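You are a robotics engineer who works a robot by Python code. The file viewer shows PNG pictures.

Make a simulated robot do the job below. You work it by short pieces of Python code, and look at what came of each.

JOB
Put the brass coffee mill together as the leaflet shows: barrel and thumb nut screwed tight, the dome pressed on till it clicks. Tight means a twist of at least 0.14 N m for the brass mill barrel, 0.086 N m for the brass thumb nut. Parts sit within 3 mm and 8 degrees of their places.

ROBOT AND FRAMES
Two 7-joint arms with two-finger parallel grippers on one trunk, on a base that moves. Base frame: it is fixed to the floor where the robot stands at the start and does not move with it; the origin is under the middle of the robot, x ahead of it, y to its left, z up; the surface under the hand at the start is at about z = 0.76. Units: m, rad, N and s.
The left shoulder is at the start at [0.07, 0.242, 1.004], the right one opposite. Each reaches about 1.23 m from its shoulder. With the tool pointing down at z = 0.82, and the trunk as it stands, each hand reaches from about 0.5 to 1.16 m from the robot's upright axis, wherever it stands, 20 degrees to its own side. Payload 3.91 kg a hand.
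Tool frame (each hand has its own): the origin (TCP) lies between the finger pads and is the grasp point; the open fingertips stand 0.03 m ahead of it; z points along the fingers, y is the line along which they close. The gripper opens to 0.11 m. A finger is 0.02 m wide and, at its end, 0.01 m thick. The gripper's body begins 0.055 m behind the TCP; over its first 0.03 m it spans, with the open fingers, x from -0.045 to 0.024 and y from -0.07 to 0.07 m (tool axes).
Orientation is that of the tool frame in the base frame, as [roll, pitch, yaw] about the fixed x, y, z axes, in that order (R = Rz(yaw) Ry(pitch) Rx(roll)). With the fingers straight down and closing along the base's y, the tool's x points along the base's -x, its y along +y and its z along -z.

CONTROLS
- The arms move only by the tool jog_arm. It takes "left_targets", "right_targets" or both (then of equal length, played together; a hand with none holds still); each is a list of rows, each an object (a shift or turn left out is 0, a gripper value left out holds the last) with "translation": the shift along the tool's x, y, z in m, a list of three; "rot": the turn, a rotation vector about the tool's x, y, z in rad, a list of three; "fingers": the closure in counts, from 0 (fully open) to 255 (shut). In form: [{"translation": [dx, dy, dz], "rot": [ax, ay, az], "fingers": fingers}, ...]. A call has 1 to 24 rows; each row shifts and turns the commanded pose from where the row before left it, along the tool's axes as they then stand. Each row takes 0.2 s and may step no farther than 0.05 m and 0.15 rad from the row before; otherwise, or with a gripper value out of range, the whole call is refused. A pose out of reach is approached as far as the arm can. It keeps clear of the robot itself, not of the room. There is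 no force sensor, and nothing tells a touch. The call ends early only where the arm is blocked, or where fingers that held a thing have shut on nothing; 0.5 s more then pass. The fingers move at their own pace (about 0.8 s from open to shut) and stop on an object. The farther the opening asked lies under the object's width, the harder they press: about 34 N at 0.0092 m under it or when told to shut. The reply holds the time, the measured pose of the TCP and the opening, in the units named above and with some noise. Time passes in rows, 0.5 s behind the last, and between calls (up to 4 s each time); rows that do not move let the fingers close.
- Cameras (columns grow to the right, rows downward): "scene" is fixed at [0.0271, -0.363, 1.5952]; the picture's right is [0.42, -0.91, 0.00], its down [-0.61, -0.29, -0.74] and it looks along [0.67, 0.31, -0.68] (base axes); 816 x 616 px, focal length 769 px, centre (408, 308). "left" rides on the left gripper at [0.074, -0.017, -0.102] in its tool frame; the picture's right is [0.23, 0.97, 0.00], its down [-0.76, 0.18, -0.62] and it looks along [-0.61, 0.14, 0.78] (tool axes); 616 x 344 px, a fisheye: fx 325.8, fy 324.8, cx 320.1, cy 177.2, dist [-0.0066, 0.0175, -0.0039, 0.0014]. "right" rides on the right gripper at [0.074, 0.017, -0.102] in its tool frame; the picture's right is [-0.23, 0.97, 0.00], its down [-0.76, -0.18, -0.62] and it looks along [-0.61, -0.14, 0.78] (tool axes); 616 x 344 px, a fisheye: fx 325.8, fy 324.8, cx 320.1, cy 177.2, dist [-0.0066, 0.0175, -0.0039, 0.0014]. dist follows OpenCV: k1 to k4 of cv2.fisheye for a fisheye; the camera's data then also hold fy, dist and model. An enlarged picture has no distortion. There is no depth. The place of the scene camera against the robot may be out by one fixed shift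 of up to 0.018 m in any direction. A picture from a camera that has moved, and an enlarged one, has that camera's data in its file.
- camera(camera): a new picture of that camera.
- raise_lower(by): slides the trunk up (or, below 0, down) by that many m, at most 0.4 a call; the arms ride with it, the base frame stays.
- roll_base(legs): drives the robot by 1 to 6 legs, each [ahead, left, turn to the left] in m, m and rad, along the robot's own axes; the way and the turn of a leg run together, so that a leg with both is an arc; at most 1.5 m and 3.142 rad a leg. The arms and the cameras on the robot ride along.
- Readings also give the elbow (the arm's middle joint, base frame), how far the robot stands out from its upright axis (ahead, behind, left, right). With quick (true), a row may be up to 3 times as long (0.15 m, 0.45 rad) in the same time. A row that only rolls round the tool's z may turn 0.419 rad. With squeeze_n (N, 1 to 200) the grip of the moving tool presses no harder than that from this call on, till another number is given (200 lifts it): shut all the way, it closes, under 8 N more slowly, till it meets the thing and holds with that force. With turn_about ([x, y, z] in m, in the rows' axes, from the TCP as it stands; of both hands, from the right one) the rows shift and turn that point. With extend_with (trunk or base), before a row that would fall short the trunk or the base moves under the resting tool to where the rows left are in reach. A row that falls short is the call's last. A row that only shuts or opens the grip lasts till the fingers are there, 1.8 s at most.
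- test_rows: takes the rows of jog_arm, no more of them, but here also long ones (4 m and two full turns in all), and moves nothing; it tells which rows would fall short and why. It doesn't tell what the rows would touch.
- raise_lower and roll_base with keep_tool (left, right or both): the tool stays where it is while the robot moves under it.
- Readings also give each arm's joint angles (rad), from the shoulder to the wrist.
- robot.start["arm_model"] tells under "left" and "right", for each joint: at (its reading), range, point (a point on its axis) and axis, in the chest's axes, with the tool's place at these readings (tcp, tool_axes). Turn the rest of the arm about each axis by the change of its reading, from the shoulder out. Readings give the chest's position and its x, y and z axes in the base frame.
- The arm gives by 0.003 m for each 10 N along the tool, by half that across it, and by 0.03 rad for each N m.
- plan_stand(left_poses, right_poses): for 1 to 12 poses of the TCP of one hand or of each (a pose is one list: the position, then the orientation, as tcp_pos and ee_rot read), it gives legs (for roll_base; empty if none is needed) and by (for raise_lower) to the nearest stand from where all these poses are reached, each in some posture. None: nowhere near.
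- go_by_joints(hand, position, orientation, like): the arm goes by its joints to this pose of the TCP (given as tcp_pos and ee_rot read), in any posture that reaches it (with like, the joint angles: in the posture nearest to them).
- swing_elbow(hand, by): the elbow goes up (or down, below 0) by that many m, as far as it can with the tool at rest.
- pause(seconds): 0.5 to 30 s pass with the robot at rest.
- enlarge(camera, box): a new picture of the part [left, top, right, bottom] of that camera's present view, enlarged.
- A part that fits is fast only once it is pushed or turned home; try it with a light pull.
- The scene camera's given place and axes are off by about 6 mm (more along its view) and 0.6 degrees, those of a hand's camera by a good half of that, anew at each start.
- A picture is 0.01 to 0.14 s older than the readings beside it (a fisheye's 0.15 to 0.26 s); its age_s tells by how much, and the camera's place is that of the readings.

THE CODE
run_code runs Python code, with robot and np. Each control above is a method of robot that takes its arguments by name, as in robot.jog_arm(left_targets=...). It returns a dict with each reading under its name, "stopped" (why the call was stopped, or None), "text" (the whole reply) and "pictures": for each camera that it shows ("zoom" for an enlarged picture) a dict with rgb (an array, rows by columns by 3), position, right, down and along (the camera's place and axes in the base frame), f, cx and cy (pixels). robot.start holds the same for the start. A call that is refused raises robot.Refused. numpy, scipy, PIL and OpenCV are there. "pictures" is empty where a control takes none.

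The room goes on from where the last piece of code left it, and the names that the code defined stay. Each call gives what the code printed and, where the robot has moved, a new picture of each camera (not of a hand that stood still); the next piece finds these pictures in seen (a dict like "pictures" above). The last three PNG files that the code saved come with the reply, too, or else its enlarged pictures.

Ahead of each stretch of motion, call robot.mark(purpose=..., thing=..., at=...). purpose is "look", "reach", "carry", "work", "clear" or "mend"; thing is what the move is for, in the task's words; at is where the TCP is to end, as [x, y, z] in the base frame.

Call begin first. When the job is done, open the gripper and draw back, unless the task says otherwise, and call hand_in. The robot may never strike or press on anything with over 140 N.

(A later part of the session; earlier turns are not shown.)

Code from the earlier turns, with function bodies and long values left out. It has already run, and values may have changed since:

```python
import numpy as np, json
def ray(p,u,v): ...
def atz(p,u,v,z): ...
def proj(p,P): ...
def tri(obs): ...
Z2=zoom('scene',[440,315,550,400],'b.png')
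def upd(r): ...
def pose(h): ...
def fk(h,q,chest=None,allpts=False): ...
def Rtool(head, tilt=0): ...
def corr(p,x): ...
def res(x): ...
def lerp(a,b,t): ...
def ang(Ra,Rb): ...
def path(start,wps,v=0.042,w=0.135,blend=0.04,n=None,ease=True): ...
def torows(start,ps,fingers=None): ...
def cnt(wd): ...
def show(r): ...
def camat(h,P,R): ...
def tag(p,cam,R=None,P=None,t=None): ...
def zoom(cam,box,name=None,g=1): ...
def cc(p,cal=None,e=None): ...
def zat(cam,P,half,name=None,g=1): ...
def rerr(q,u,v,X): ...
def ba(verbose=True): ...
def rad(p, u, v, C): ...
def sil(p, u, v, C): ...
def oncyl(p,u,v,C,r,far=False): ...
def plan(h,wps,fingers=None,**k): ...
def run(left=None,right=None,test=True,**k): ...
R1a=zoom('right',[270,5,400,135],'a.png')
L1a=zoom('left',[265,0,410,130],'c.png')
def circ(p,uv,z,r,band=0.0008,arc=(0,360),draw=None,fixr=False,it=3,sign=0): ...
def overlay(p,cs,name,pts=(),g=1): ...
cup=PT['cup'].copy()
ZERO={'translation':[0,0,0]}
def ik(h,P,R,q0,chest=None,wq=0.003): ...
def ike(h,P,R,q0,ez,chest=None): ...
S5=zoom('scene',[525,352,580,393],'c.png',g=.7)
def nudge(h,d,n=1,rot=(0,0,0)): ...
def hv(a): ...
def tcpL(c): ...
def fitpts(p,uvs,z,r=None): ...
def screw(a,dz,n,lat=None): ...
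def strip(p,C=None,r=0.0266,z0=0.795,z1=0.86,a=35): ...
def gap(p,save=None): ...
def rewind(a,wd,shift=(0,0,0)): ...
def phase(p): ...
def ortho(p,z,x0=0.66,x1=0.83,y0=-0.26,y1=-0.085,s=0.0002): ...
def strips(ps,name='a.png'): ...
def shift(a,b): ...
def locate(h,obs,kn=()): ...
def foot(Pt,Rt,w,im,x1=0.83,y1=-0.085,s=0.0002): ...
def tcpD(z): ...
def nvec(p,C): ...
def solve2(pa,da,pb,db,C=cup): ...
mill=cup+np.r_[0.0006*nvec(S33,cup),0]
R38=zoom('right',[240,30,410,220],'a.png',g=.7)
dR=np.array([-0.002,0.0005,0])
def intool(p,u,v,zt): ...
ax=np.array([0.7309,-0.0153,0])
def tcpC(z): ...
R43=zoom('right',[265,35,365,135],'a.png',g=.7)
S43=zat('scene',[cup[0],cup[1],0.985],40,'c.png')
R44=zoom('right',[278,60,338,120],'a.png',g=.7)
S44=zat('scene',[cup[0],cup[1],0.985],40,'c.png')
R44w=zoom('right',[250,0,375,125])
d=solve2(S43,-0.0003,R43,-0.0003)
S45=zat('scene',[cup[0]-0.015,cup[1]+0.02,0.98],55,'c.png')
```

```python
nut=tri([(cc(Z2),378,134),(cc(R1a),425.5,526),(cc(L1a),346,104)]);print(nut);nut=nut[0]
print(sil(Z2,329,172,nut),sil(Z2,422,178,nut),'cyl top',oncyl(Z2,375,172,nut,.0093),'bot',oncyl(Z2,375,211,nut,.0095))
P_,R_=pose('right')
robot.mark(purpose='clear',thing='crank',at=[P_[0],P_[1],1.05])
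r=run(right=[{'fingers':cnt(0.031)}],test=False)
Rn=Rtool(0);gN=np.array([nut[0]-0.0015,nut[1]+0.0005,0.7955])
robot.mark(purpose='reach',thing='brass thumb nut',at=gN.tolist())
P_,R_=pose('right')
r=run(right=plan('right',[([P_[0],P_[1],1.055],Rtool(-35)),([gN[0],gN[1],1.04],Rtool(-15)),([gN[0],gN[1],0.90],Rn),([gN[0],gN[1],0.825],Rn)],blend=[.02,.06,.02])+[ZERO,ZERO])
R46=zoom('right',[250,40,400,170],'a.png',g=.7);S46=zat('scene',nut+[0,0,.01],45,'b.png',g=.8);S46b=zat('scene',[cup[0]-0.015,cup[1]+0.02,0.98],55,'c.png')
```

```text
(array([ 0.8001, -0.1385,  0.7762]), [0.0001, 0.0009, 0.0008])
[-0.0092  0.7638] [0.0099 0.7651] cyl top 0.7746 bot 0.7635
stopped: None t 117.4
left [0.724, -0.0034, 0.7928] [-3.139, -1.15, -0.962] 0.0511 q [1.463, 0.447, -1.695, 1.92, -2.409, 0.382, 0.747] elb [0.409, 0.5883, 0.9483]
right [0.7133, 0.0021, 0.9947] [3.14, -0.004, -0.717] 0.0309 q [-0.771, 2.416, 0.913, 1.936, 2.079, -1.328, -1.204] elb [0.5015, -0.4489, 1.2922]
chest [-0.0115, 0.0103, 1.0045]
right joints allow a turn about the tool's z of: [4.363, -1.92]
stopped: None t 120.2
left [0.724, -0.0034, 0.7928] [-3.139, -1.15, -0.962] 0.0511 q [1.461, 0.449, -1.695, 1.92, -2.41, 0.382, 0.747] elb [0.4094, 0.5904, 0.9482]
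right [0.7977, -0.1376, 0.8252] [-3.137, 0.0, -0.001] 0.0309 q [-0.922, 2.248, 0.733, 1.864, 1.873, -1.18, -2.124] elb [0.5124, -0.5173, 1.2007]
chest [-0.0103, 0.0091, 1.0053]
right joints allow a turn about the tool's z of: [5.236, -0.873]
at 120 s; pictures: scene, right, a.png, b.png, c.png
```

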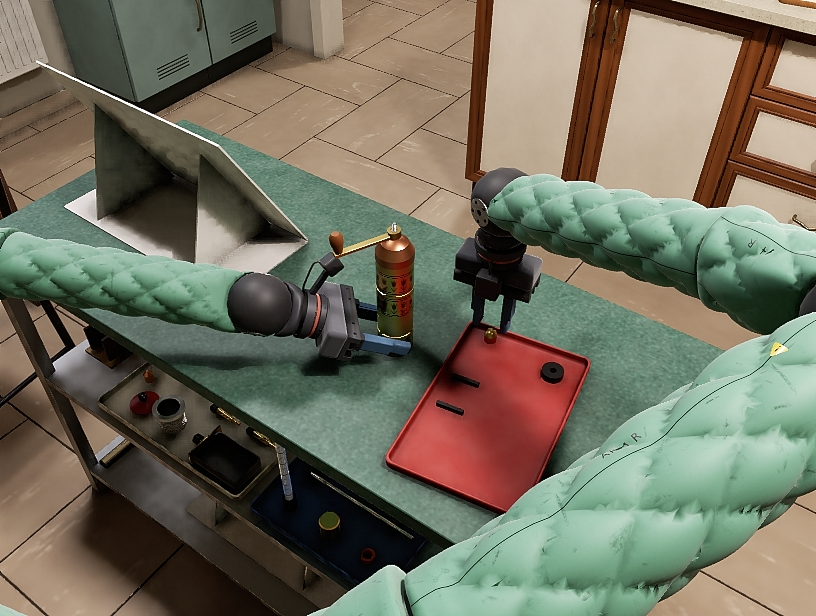

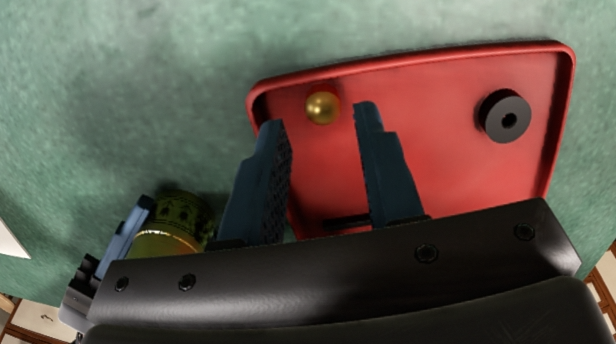

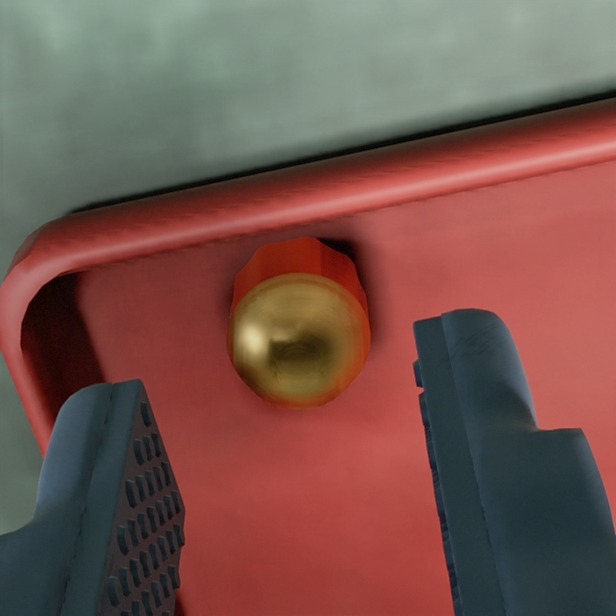

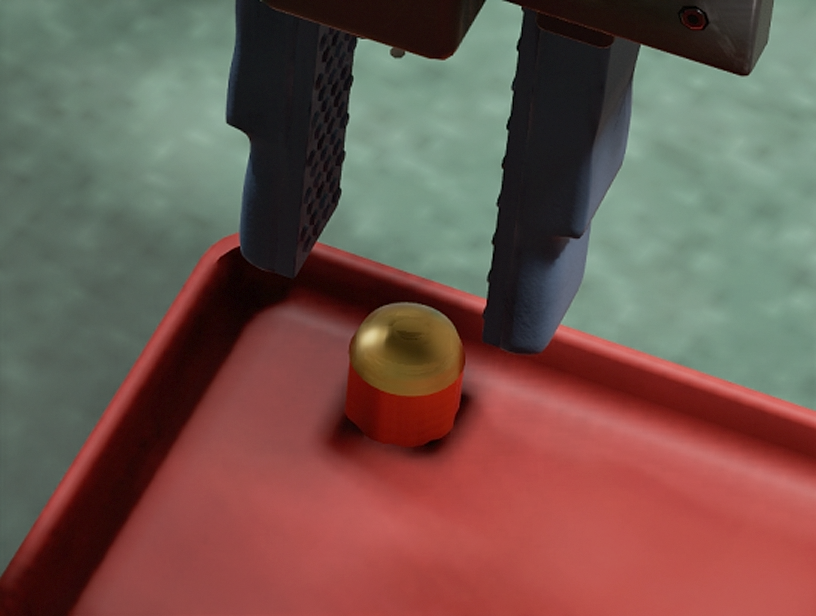

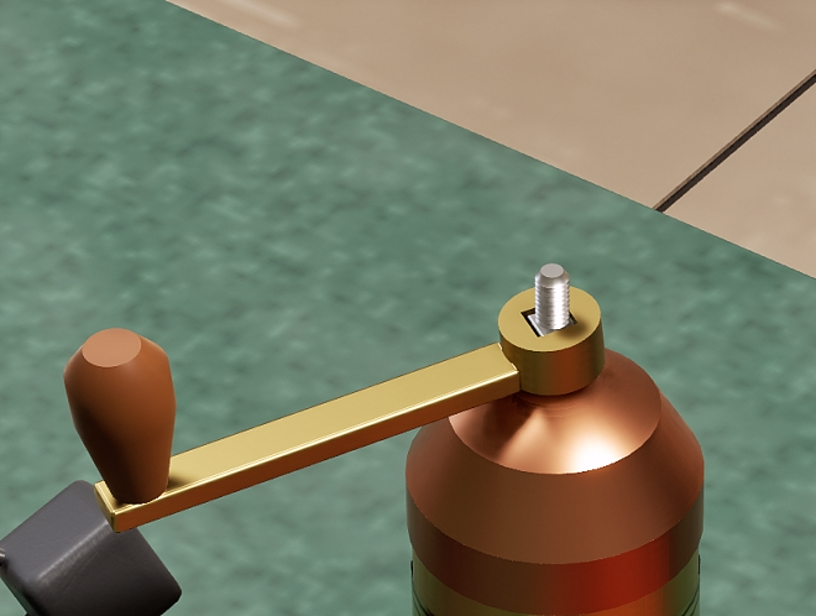

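```python
R46h=zoom('right',[470,80,540,150],'b.png',g=.6)
Cn,_,wn=circ(R46,(299,340),0.7746,0.0091,arc=(-100,100),band=.0006,draw='a.png')
Cn2,_,wn2=circ(S46,(407,354),0.7746,0.0091,arc=(-80,80),band=.0006)
Ch,_,_=circ(S5,(416,273),0.7733,0.016,band=.0006)
_,_,wh=circ(R46h,Ch+dR,0.7733,0.016,band=.0025,draw='b.png',arc=(80,280))
Pt,Rt=locate('right',[(Cn2,R46,*wn),(Ch,R46h,*wh)],[([-0.0097,-0.016,0.0297],S46,294,277),([-0.0097,0.016,0.0297],S46,484,343),([0.0097,-0.016,0.0297],S46,340,201)])
print(Pt,Rt.T@(Cn2-Pt))
```

```text
circ [ 0.7972 -0.1392  0.7746] r 0.0096 px [298.6 341.3] med 0.03 mm
 circ [ 0.8005 -0.1386  0.7746] r 0.0096 px [407.3 354.5] med 0.03 mm
 circ [ 0.7734 -0.2436  0.7733] r 0.0160 px [415.4 272.2] med 0.02 mm
 circ [ 0.7693 -0.2451  0.7733] r 0.0161 px [307.4 366.8] med 0.00 mm
hand offset [ 2.5  0.4 -1.6  2.4 -0.4  2.4] res [ 1.6 -0.6 -0.3  0.2  0.4  0.2  1.9  1.4  1.  -0. ]
[ 0.8002 -0.1372  0.8236] [0.0003 0.0017 0.049 ]
at 120 s; pictures: a.png, b.png
```

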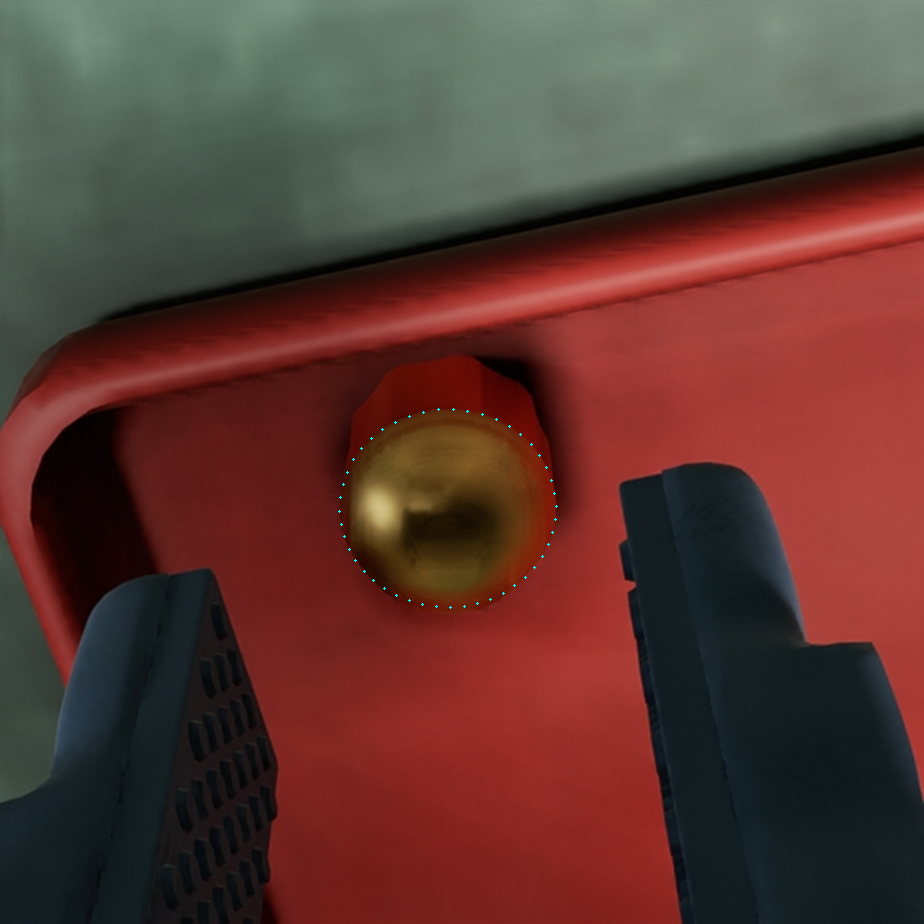

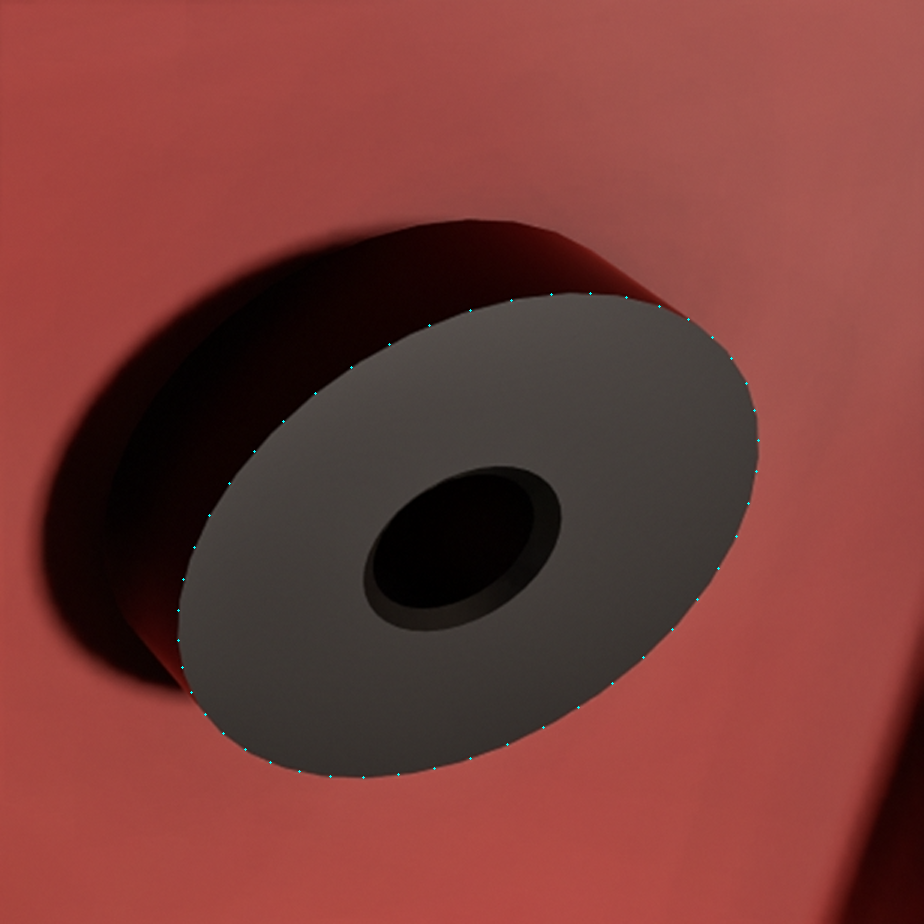

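```python
rows=[{'translation':[0.0002,0.0016,0.010]},{'translation':[0,0,0.012]},{'translation':[0,0,0.006]},ZERO,{'fingers':255},ZERO]
r=run([ZERO]*4+[{'fingers':cnt(0.075)},ZERO],rows,test=False)
R47=zoom('right',[275,85,375,185],'a.png',g=.7);S47=zat('scene',nut+[0,0,.01],45,'b.png',g=.7);S47b=zat('scene',[cup[0]-0.015,cup[1]+0.02,0.98],55,'c.png')
```

```text
stopped: None t 121.9
left [0.724, -0.0032, 0.7933] [-3.14, -1.149, -0.962] 0.0747 q [1.463, 0.449, -1.696, 1.92, -2.407, 0.382, 0.745] elb [0.4055, 0.5885, 0.9473]
right [0.7981, -0.1397, 0.797] [-3.139, 0.003, 0.002] 0.0167 q [-0.955, 2.251, 0.719, 1.862, 1.85, -1.141, -2.119] elb [0.5167, -0.5158, 1.1911]
chest [-0.0105, 0.0092, 1.0053]
left joints allow a turn about the tool's z of: [4.363, -3.491]
right joints allow a turn about the tool's z of: [5.236, -0.873]
at 122 s; pictures: scene, right, left, a.png, b.png, c.png
```

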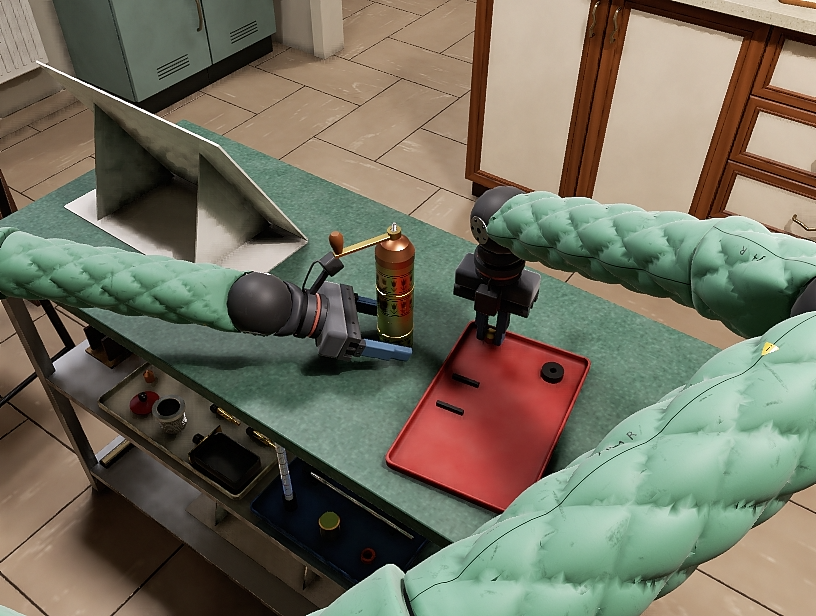

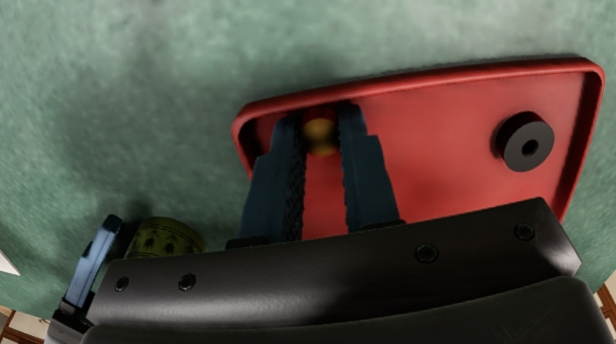

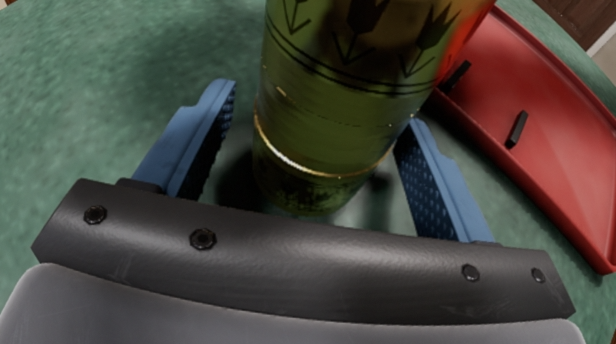

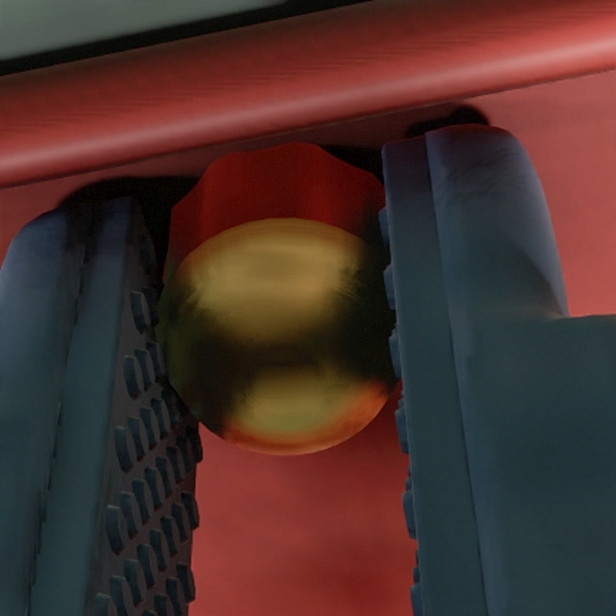

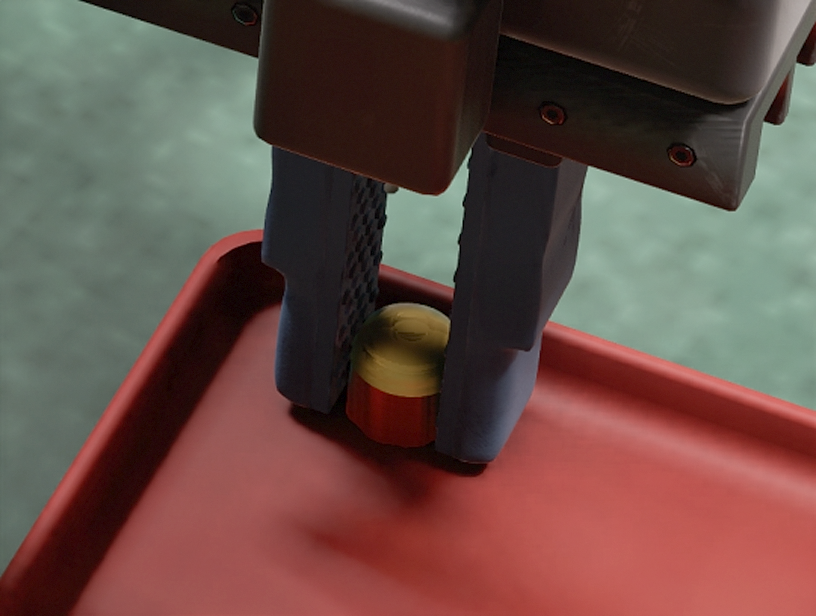

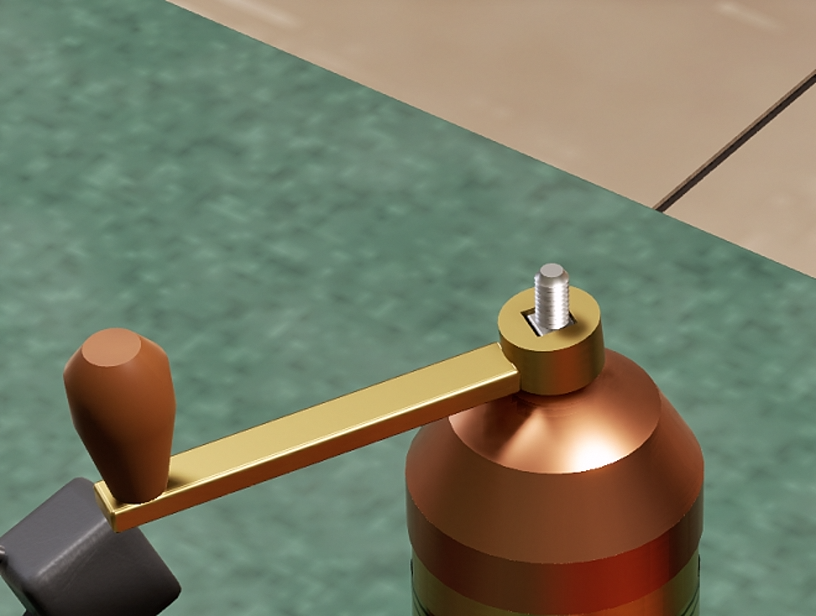

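```python
k0=atz(cc(S45),118,310,0.9997);k1=atz(cc(S47b),112,348,0.9927);print(k0,k1,np.linalg.norm((k1-mill)[:2]),np.degrees(np.arctan2(*(k1-mill)[1::-1])))
Rkn=Rtool(-47,66);kc=(k0+k1)/2;kc[2]=0.989;kL=kc-0.018*Rkn[:,2]
P_,R_=pose('left')
Lr=plan('left',[(P_+0.1*hv(128)+[0,0,0.03],Rtool(-52,66)),(kL-0.025*hv(-47)+[0,0,0.006],Rkn),(kL,Rkn)],blend=[.04,.03],v=0.035,fingers={5:cnt(0.045)})
Rn=Rtool(50);axn=np.array([0.7300,-0.0140,0]);P_,R_=pose('right')
Rr=plan('right',[(P_+[0,0,0.05],R_),([P_[0]-0.01,P_[1]+0.02,1.06],Rtool(32)),(axn+[0,0,1.055],Rn),(axn+[0,0,1.025],Rn)],blend=[.02,.06,.015],v=0.035)+[ZERO]*2
robot.mark(purpose='carry',thing='brass thumb nut',at=[axn[0],axn[1],1.012])
r=run(Lr,Rr)
R48=zoom('right',[270,60,380,170],'a.png',g=.7);S48=zat('scene',[cup[0],cup[1],0.985],40,'b.png');L48=zoom('left',[220,0,420,180],'c.png',g=.8)
```

```text
[0.6734 0.0371 0.9997] [0.6716 0.0377 0.9927] 0.08031716756864224 139.25103213022106
stopped: None t 125.2
left [0.6585, 0.0487, 0.9954] [-3.133, -1.153, -0.829] 0.0449 q [1.719, 0.586, -1.573, 2.149, -2.232, 0.62, 0.897] elb [0.3598, 0.6425, 1.0745]
right [0.7288, -0.0148, 1.0255] [-3.14, 0.004, 0.873] 0.0167 q [-0.794, 2.374, 0.983, 1.885, 2.073, -1.422, -2.826] elb [0.5036, -0.4642, 1.2765]
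chest [-0.0114, 0.0102, 1.0043]
left joints allow a turn about the tool's z of: [4.712, -3.142]
right joints allow a turn about the tool's z of: [5.934, -0.175]
at 125 s; pictures: scene, right, left, a.png, b.png, c.png
```

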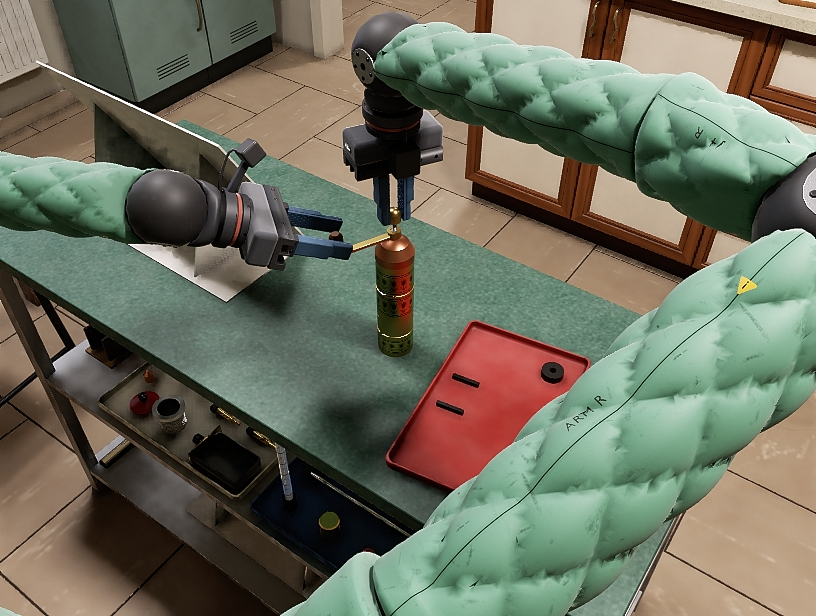

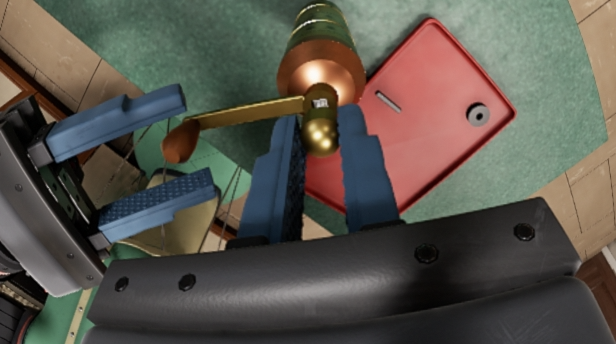

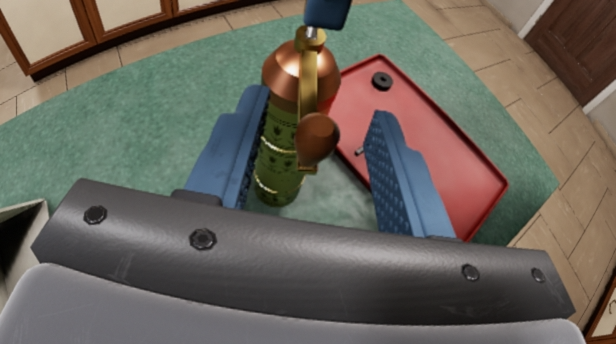

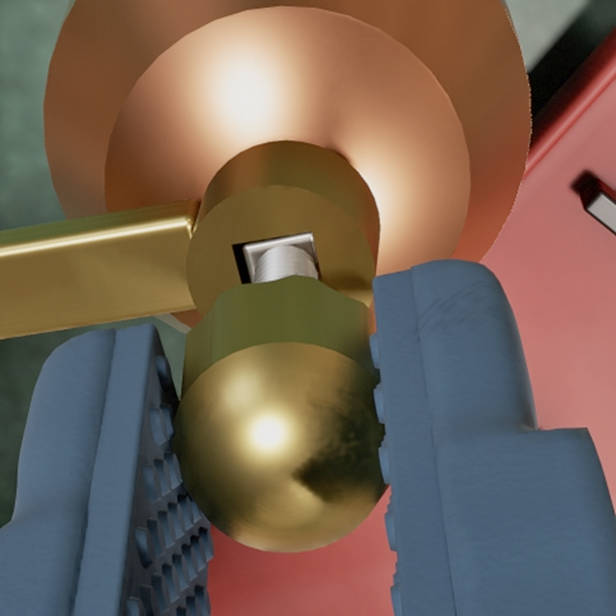

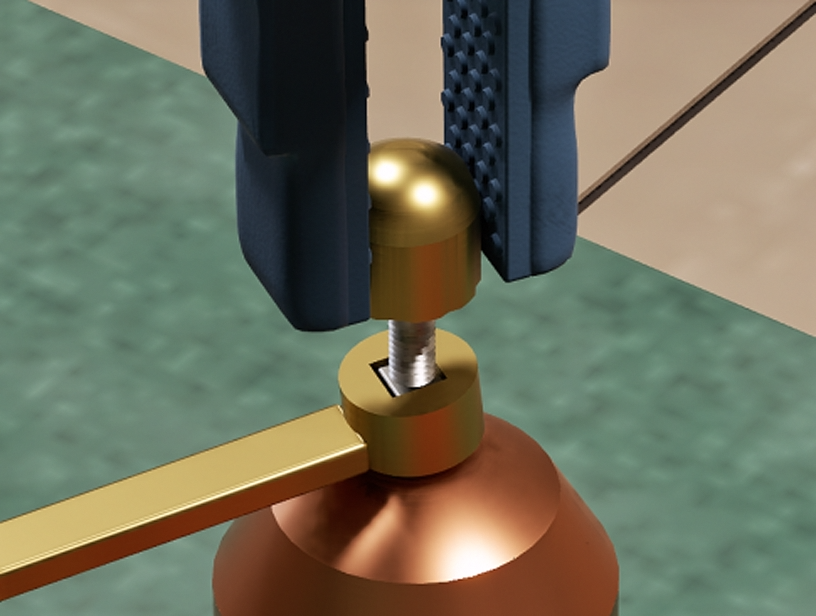

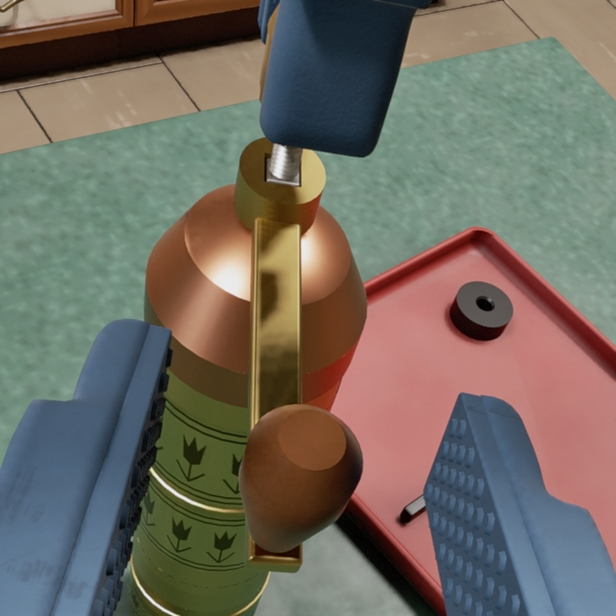

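```python
L49=zoom('left',[280,0,350,60],'a.png',g=.7)
Cs_,rs,_=circ(S48,(409,205),1.002,0.0096,arc=(-25,85),band=.0006,fixr=True)
Cr_,rr_,wr=circ(R48,(279,443),1.002,0.0096,arc=(-90,60),band=.0006,fixr=False)
ws=proj(cc(S48),Cs_)[0]
print('scene',sil(S48,*ws,cup),sil(S48,412.5,340,cup))
print('right',sil(R48,*wr,axn),sil(R48,287,268,axn),intool(R48,*wr,0.0211))
Cdm,rdm,_=circ(R48,(287,185),0.9545,0.019,band=.001,arc=(-90,110))
Ck,_,wk=circ(L48,(312,443),0.9927,0.005,band=.0006);print('knob in left tool',pose('left')[1].T@(Ck-pose('left')[0]),sil(L48,241,470,Ck),sil(L48,362,465,Ck))
```

```text
circ [ 0.7316 -0.0144  1.002 ] r 0.0096 px [404.9 201.1] med 0.04 mm
 circ [ 0.728 -0.015  1.002] r 0.0087 px [281.9 433.9] med 0.08 mm
scene [-0.0001  1.0017] [0.0006 0.9797]
right [0.0004 1.0055] [-0.0001  0.9758] [ 0.0009 -0.0001  0.0211]
 circ [ 0.7287 -0.0153  0.9545] r 0.0192 px [287.5 191.3] med 0.03 mm
 circ [0.6722 0.0368 0.9927] r 0.0054 px [313.1 439.3] med 0.11 mm
knob in left tool [ 0.0049 -0.0019  0.0176] [-0.0093  0.9798] [0.0083 0.9921]
at 125 s; pictures: a.png
```

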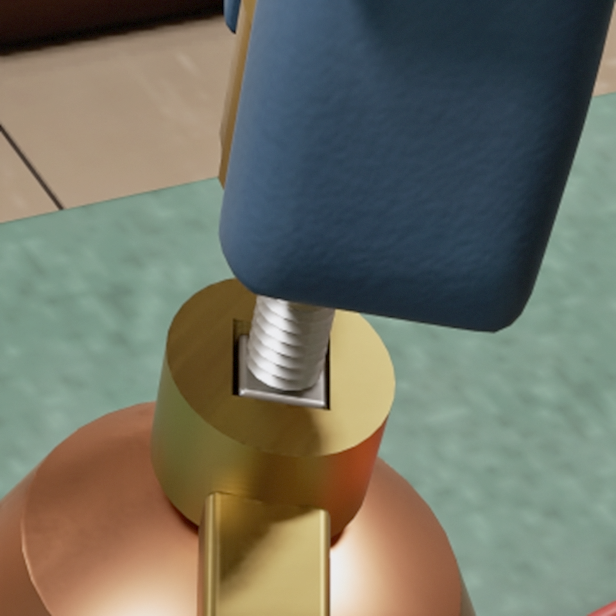

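```python
print([sil(L49,*uv,mill) for uv in[(219,165),(236,40),(251,335),(331,335),(166,345),(395,390)]])
print(sil(S48,481,240,cup),sil(R48,175,440,axn),sil(R48,184,360,axn),sil(R48,105,190,axn),sil(R48,470,180,axn),sil(S48,270,490,cup),sil(S48,560,490,cup))
```

```text
[array([-0.0084,  0.9905]), array([-0.0087,  0.9997]), array([-0.0038,  0.9774]), array([0.0022, 0.9792]), array([-0.0101,  0.9749]), array([0.008 , 0.9764])]
[0.0095 0.9956] [0.009  1.0081] [0.0088 0.9952] [0.0181 0.9679] [-0.0186  0.9666] [-0.0181  0.9559] [0.0196 0.9554]
at 125 s; pictures: none, as the robot has not moved
```

```python
r=run([{'translation':[0,-0.0019,0],'fingers':cnt(0.021)}],nudge('right',[0.0019,0.00035,-0.002])+nudge('right',[0,0,-0.003])+[ZERO]*2,test=False)
R50=zoom('right',[270,60,380,170],'a.png',g=.7);S50=zat('scene',[cup[0],cup[1],0.985],40,'b.png');L50=zoom('left',[280,0,350,60],'c.png',g=.7)
```

```text
stopped: None t 126.1
left [0.6626, 0.0497, 0.9945] [-3.137, -1.151, -0.826] 0.0206 q [1.719, 0.586, -1.574, 2.145, -2.227, 0.616, 0.892] elb [0.3577, 0.6435, 1.0766]
right [0.7309, -0.0154, 1.0207] [-3.14, 0.004, 0.873] 0.0167 q [-0.799, 2.377, 0.981, 1.881, 2.07, -1.417, -2.827] elb [0.5026, -0.4634, 1.2765]
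chest [-0.0112, 0.01, 1.0043]
left joints allow a turn about the tool's z of: [4.712, -3.142]
right joints allow a turn about the tool's z of: [5.934, -0.175]
at 126 s; pictures: scene, right, left, a.png, b.png, c.png
```

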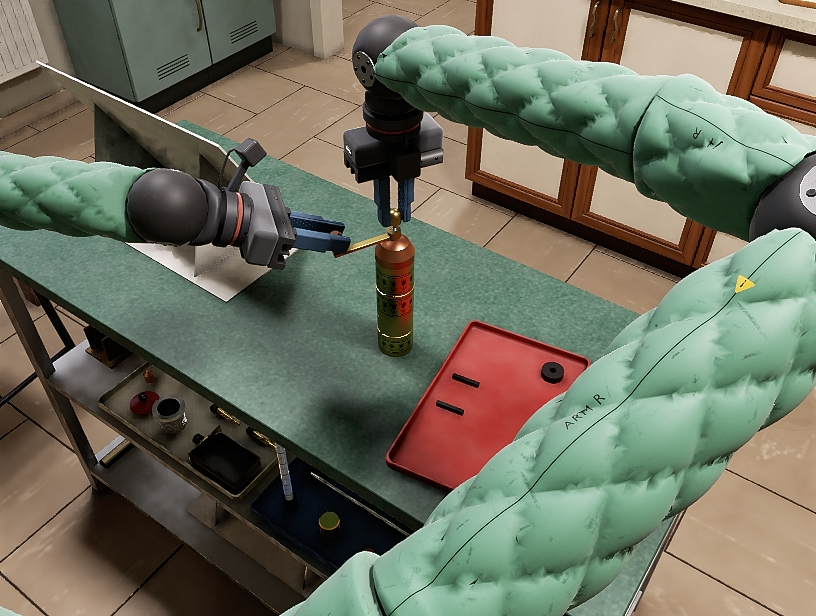

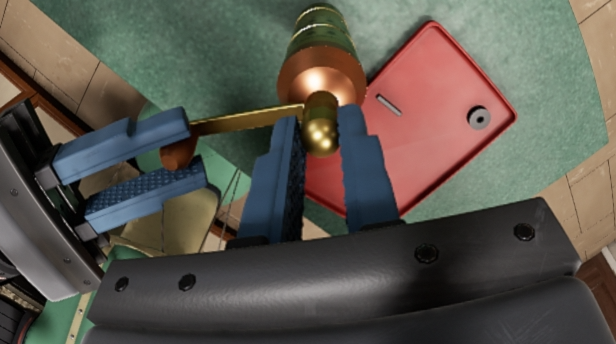

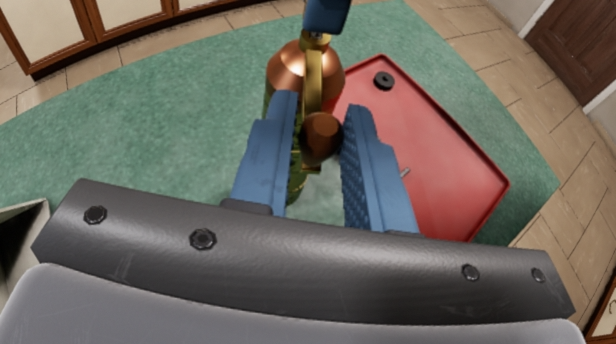

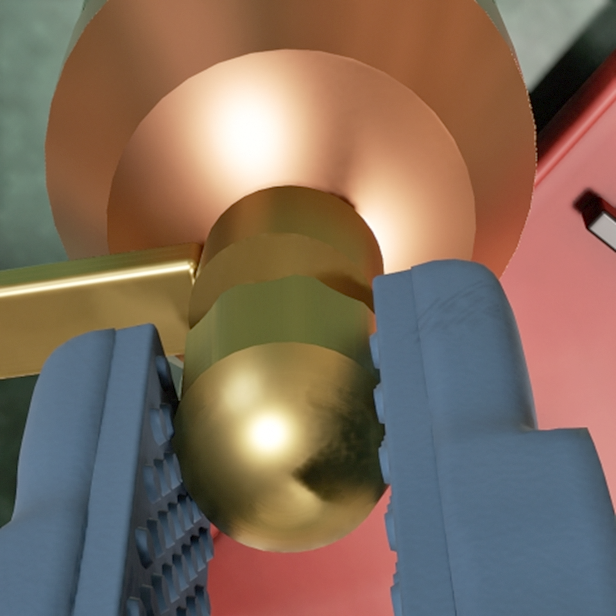

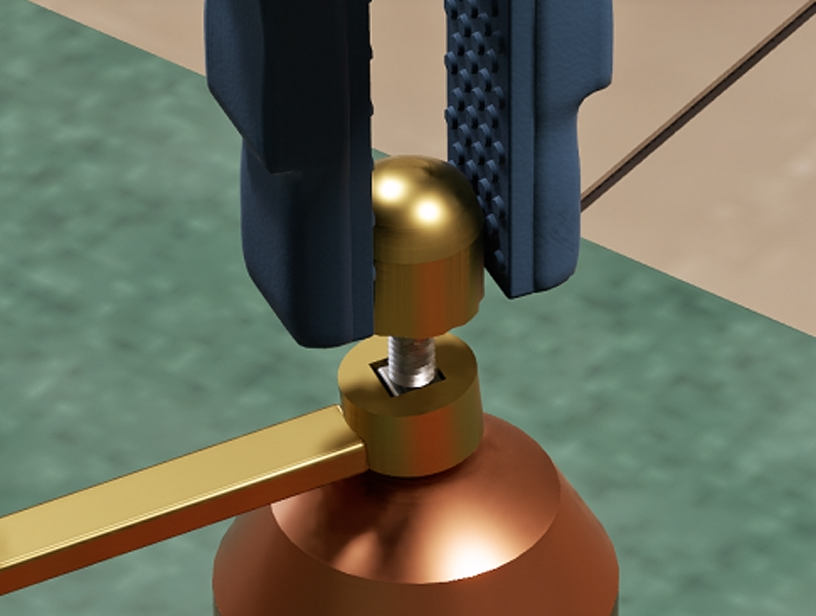

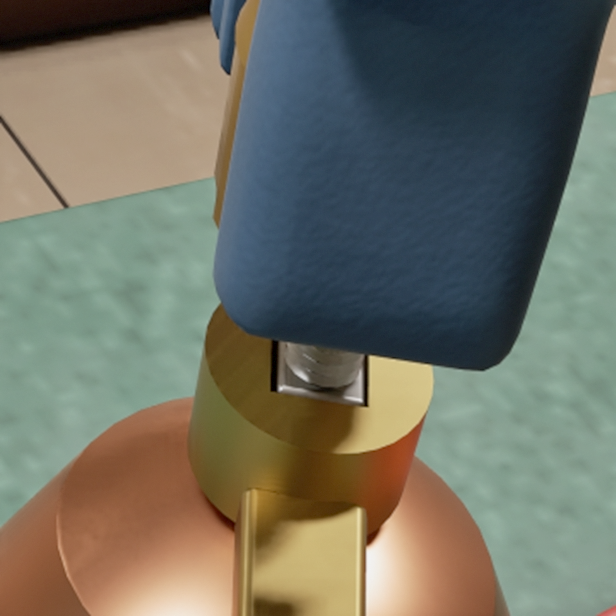

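```python
print([sil(L50,*uv,mill) for uv in[(213,212),(231,85),(286,352),(364,362),(204,345),(434,385)]])
Cs_,rs,_=circ(S50,(408,218),0.997,0.0096,arc=(-25,85),band=.0006,fixr=True);ws=proj(cc(S50),Cs_)[0]
print(sil(S50,*ws,cup),sil(S50,484,257,cup),sil(S50,412.5,355,cup))
```

```text
[array([-0.0093,  0.9851]), array([-0.0096,  0.9949]), array([-0.002,  0.975]), array([0.0041, 0.9761]), array([-0.0083,  0.9739]), array([0.0097, 0.9762])]
 circ [ 0.7346 -0.0133  0.997 ] r 0.0096 px [408.5 218.2] med 0.03 mm
[0.0003 0.999 ] [0.0098 0.9929] [0.0006 0.9773]
at 126 s; pictures: none, as the robot has not moved
```

```python
r=run(right=nudge('right',[-0.0006,-0.0006,0])+nudge('right',[0,0,-0.0055],3)+[ZERO]*2,test=False)
S51=zat('scene',[cup[0],cup[1],0.985],40,'b.png');L51=zoom('left',[280,0,350,60],'c.png',g=.7);R51=zoom('right',[270,60,380,170],'a.png',g=.7)
```

```text
stopped: None t 127.4
left [0.6627, 0.0499, 0.9945] [-3.137, -1.151, -0.826] 0.0206 q [1.719, 0.588, -1.574, 2.145, -2.227, 0.616, 0.892] elb [0.3577, 0.6435, 1.0766]
right [0.7329, -0.0148, 1.0145] [-3.14, 0.004, 0.873] 0.0167 q [-0.805, 2.375, 0.976, 1.887, 2.063, -1.408, -2.826] elb [0.5049, -0.4652, 1.2723]
chest [-0.0112, 0.0101, 1.0043]
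right joints allow a turn about the tool's z of: [5.934, -0.175]
at 127 s; pictures: scene, right, b.png, c.png, a.png
```

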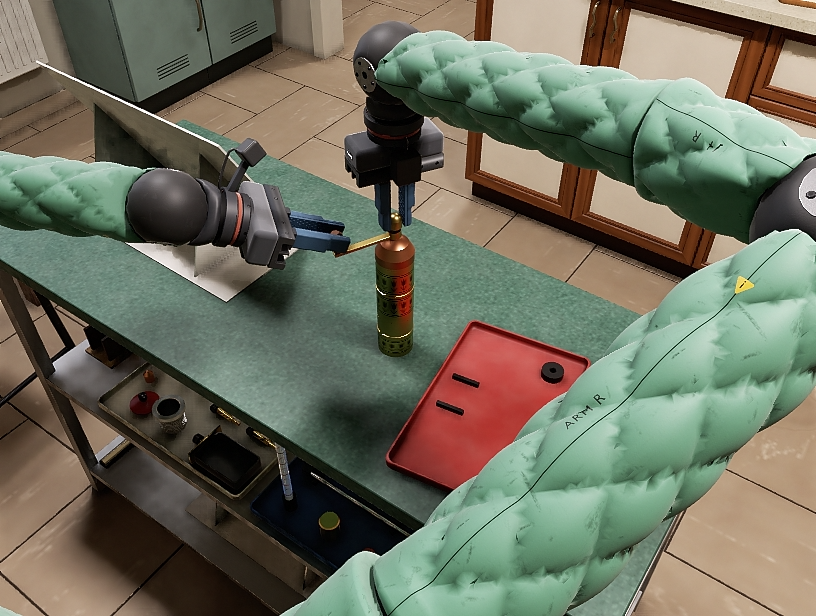

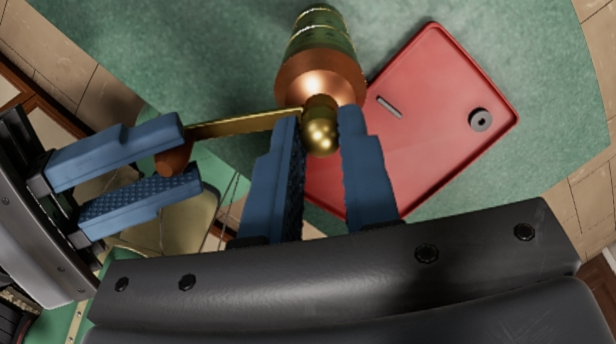

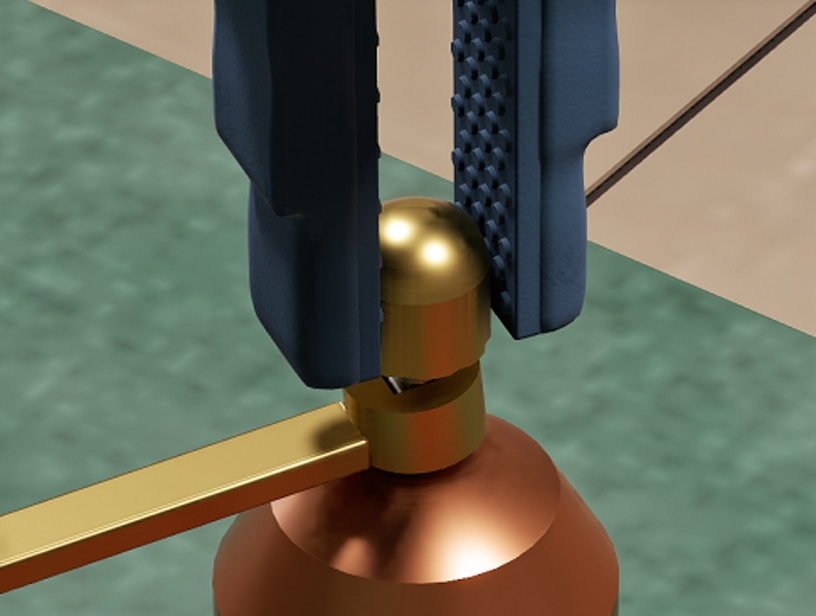

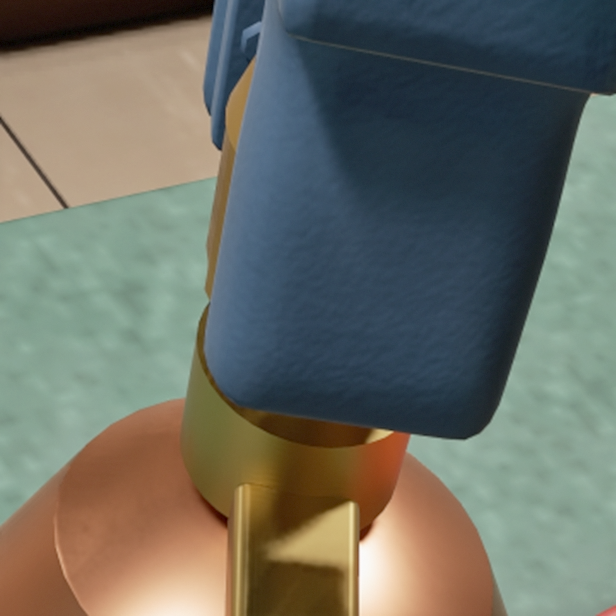

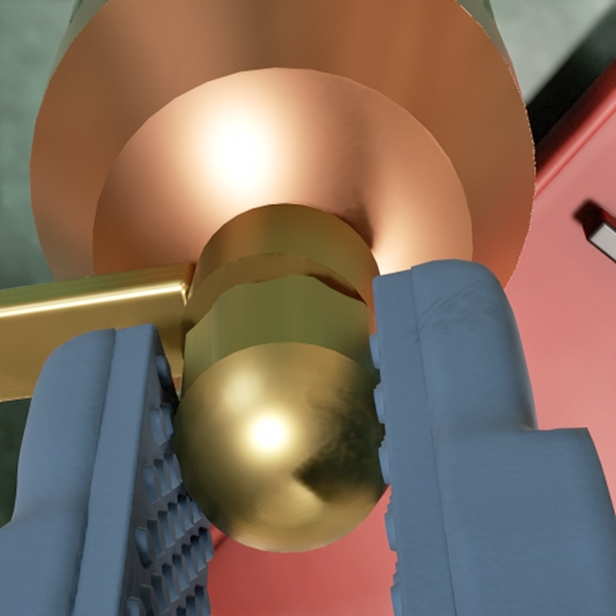

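```python
r=run(right=nudge('right',[-0.0005,0,-0.003],2)+[ZERO]*2,test=False)
S52=zat('scene',[cup[0],cup[1],0.985],40,'b.png');L52=zoom('left',[280,0,350,60],'c.png',g=.7);R52=zoom('right',[270,60,380,170],'a.png',g=.7)
```

```text
stopped: None t 128.3
left [0.6625, 0.0499, 0.9946] [-3.137, -1.151, -0.826] 0.0206 q [1.719, 0.588, -1.574, 2.145, -2.227, 0.616, 0.892] elb [0.3577, 0.6435, 1.0766]
right [0.7313, -0.0148, 1.0127] [-3.138, 0.006, 0.873] 0.0167 q [-0.806, 2.374, 0.976, 1.89, 2.063, -1.407, -2.824] elb [0.5028, -0.4629, 1.2773]
chest [-0.0114, 0.01, 1.0043]
right joints allow a turn about the tool's z of: [5.934, -0.175]
at 128 s; pictures: scene, b.png, c.png, a.png
```

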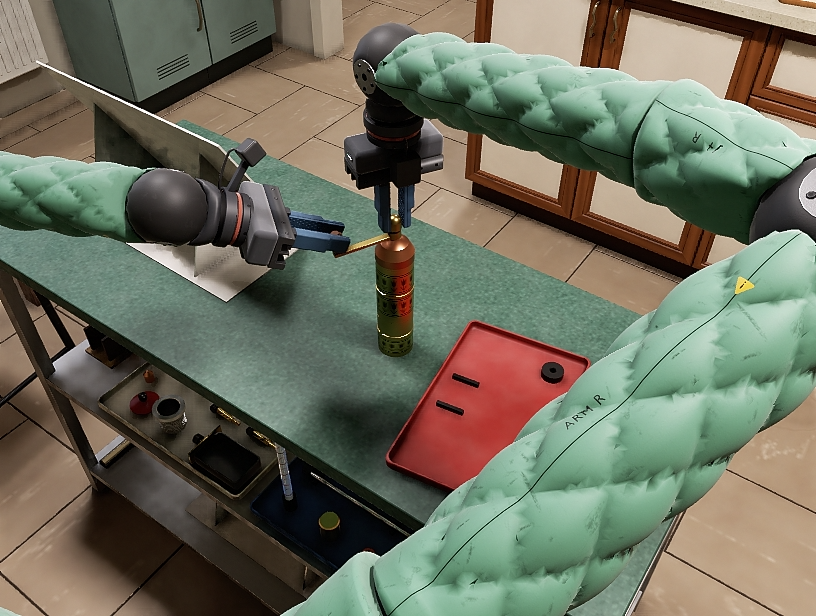

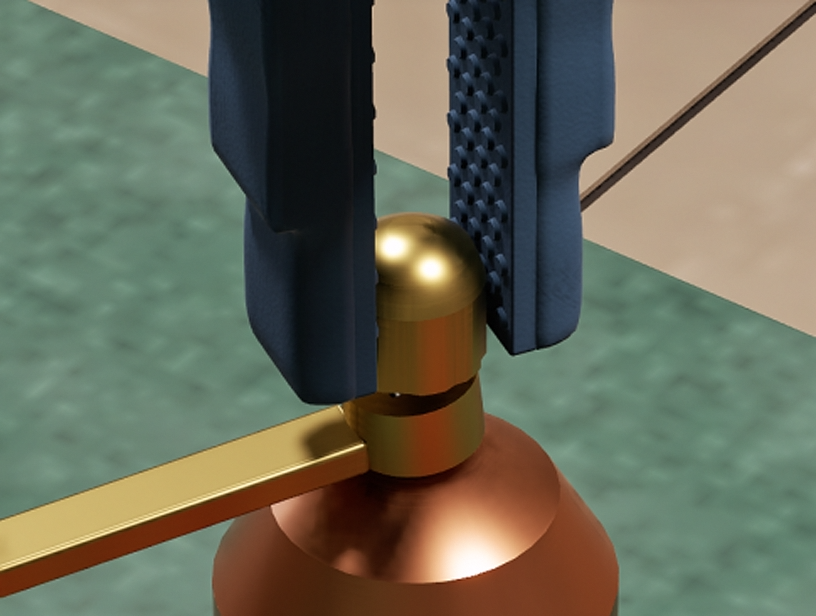

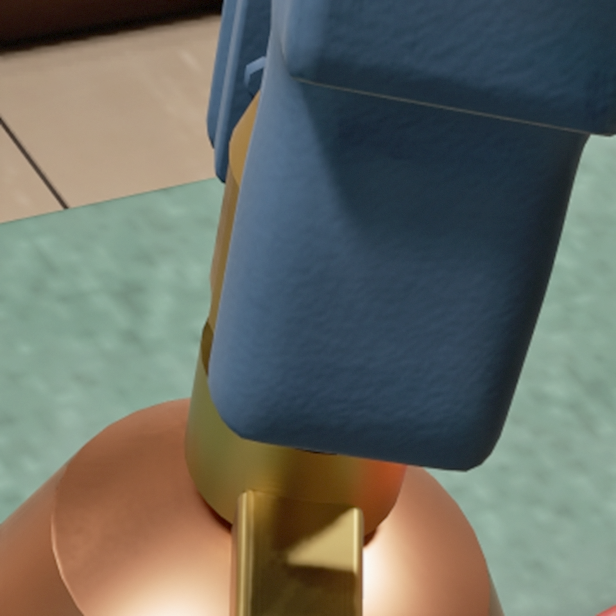

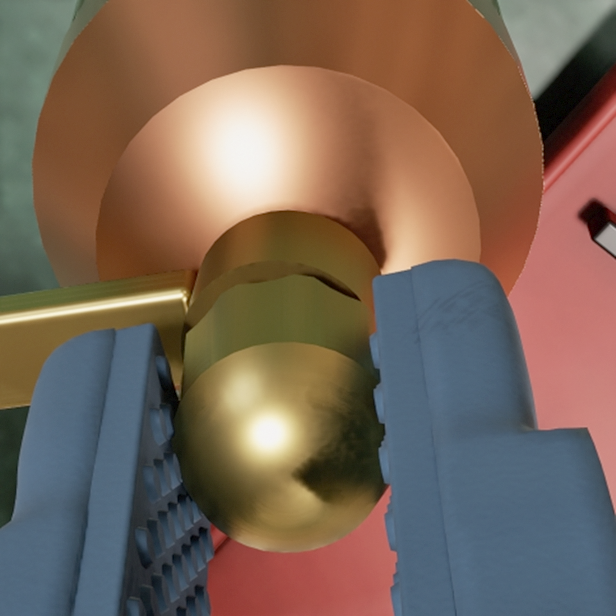

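```python
robot.mark(purpose='work',thing='brass thumb nut',at=[0.7315,-0.0145,1.009])
rows=[{'translation':[0,0,0.0008],'rot':[0,0,0.14]}]+screw(3.0,0.0006,10)+[ZERO]
r=run(right=rows,test=False,turn_about=[0.0008,0,0])
S53=zat('scene',[cup[0],cup[1],0.985],40,'b.png');L53=zoom('left',[220,0,420,180],'c.png',g=.8);R53=zoom('right',[270,60,380,170],'a.png',g=.7)
```

```text
stopped: None t 131.1
left [0.6626, 0.05, 0.9947] [-3.137, -1.151, -0.826] 0.0206 q [1.717, 0.588, -1.576, 2.145, -2.227, 0.614, 0.89] elb [0.3577, 0.6435, 1.0766]
right [0.732, -0.0145, 1.0126] [3.14, 0.0, -2.268] 0.0167 q [-0.745, 2.409, 0.885, 1.888, 2.107, -1.347, 0.286] elb [0.4931, -0.4552, 1.2985]
chest [-0.0125, 0.0096, 1.0048]
right joints allow a turn about the tool's z of: [2.793, -3.316]
at 131 s; pictures: scene, right, b.png, c.png, a.png
```

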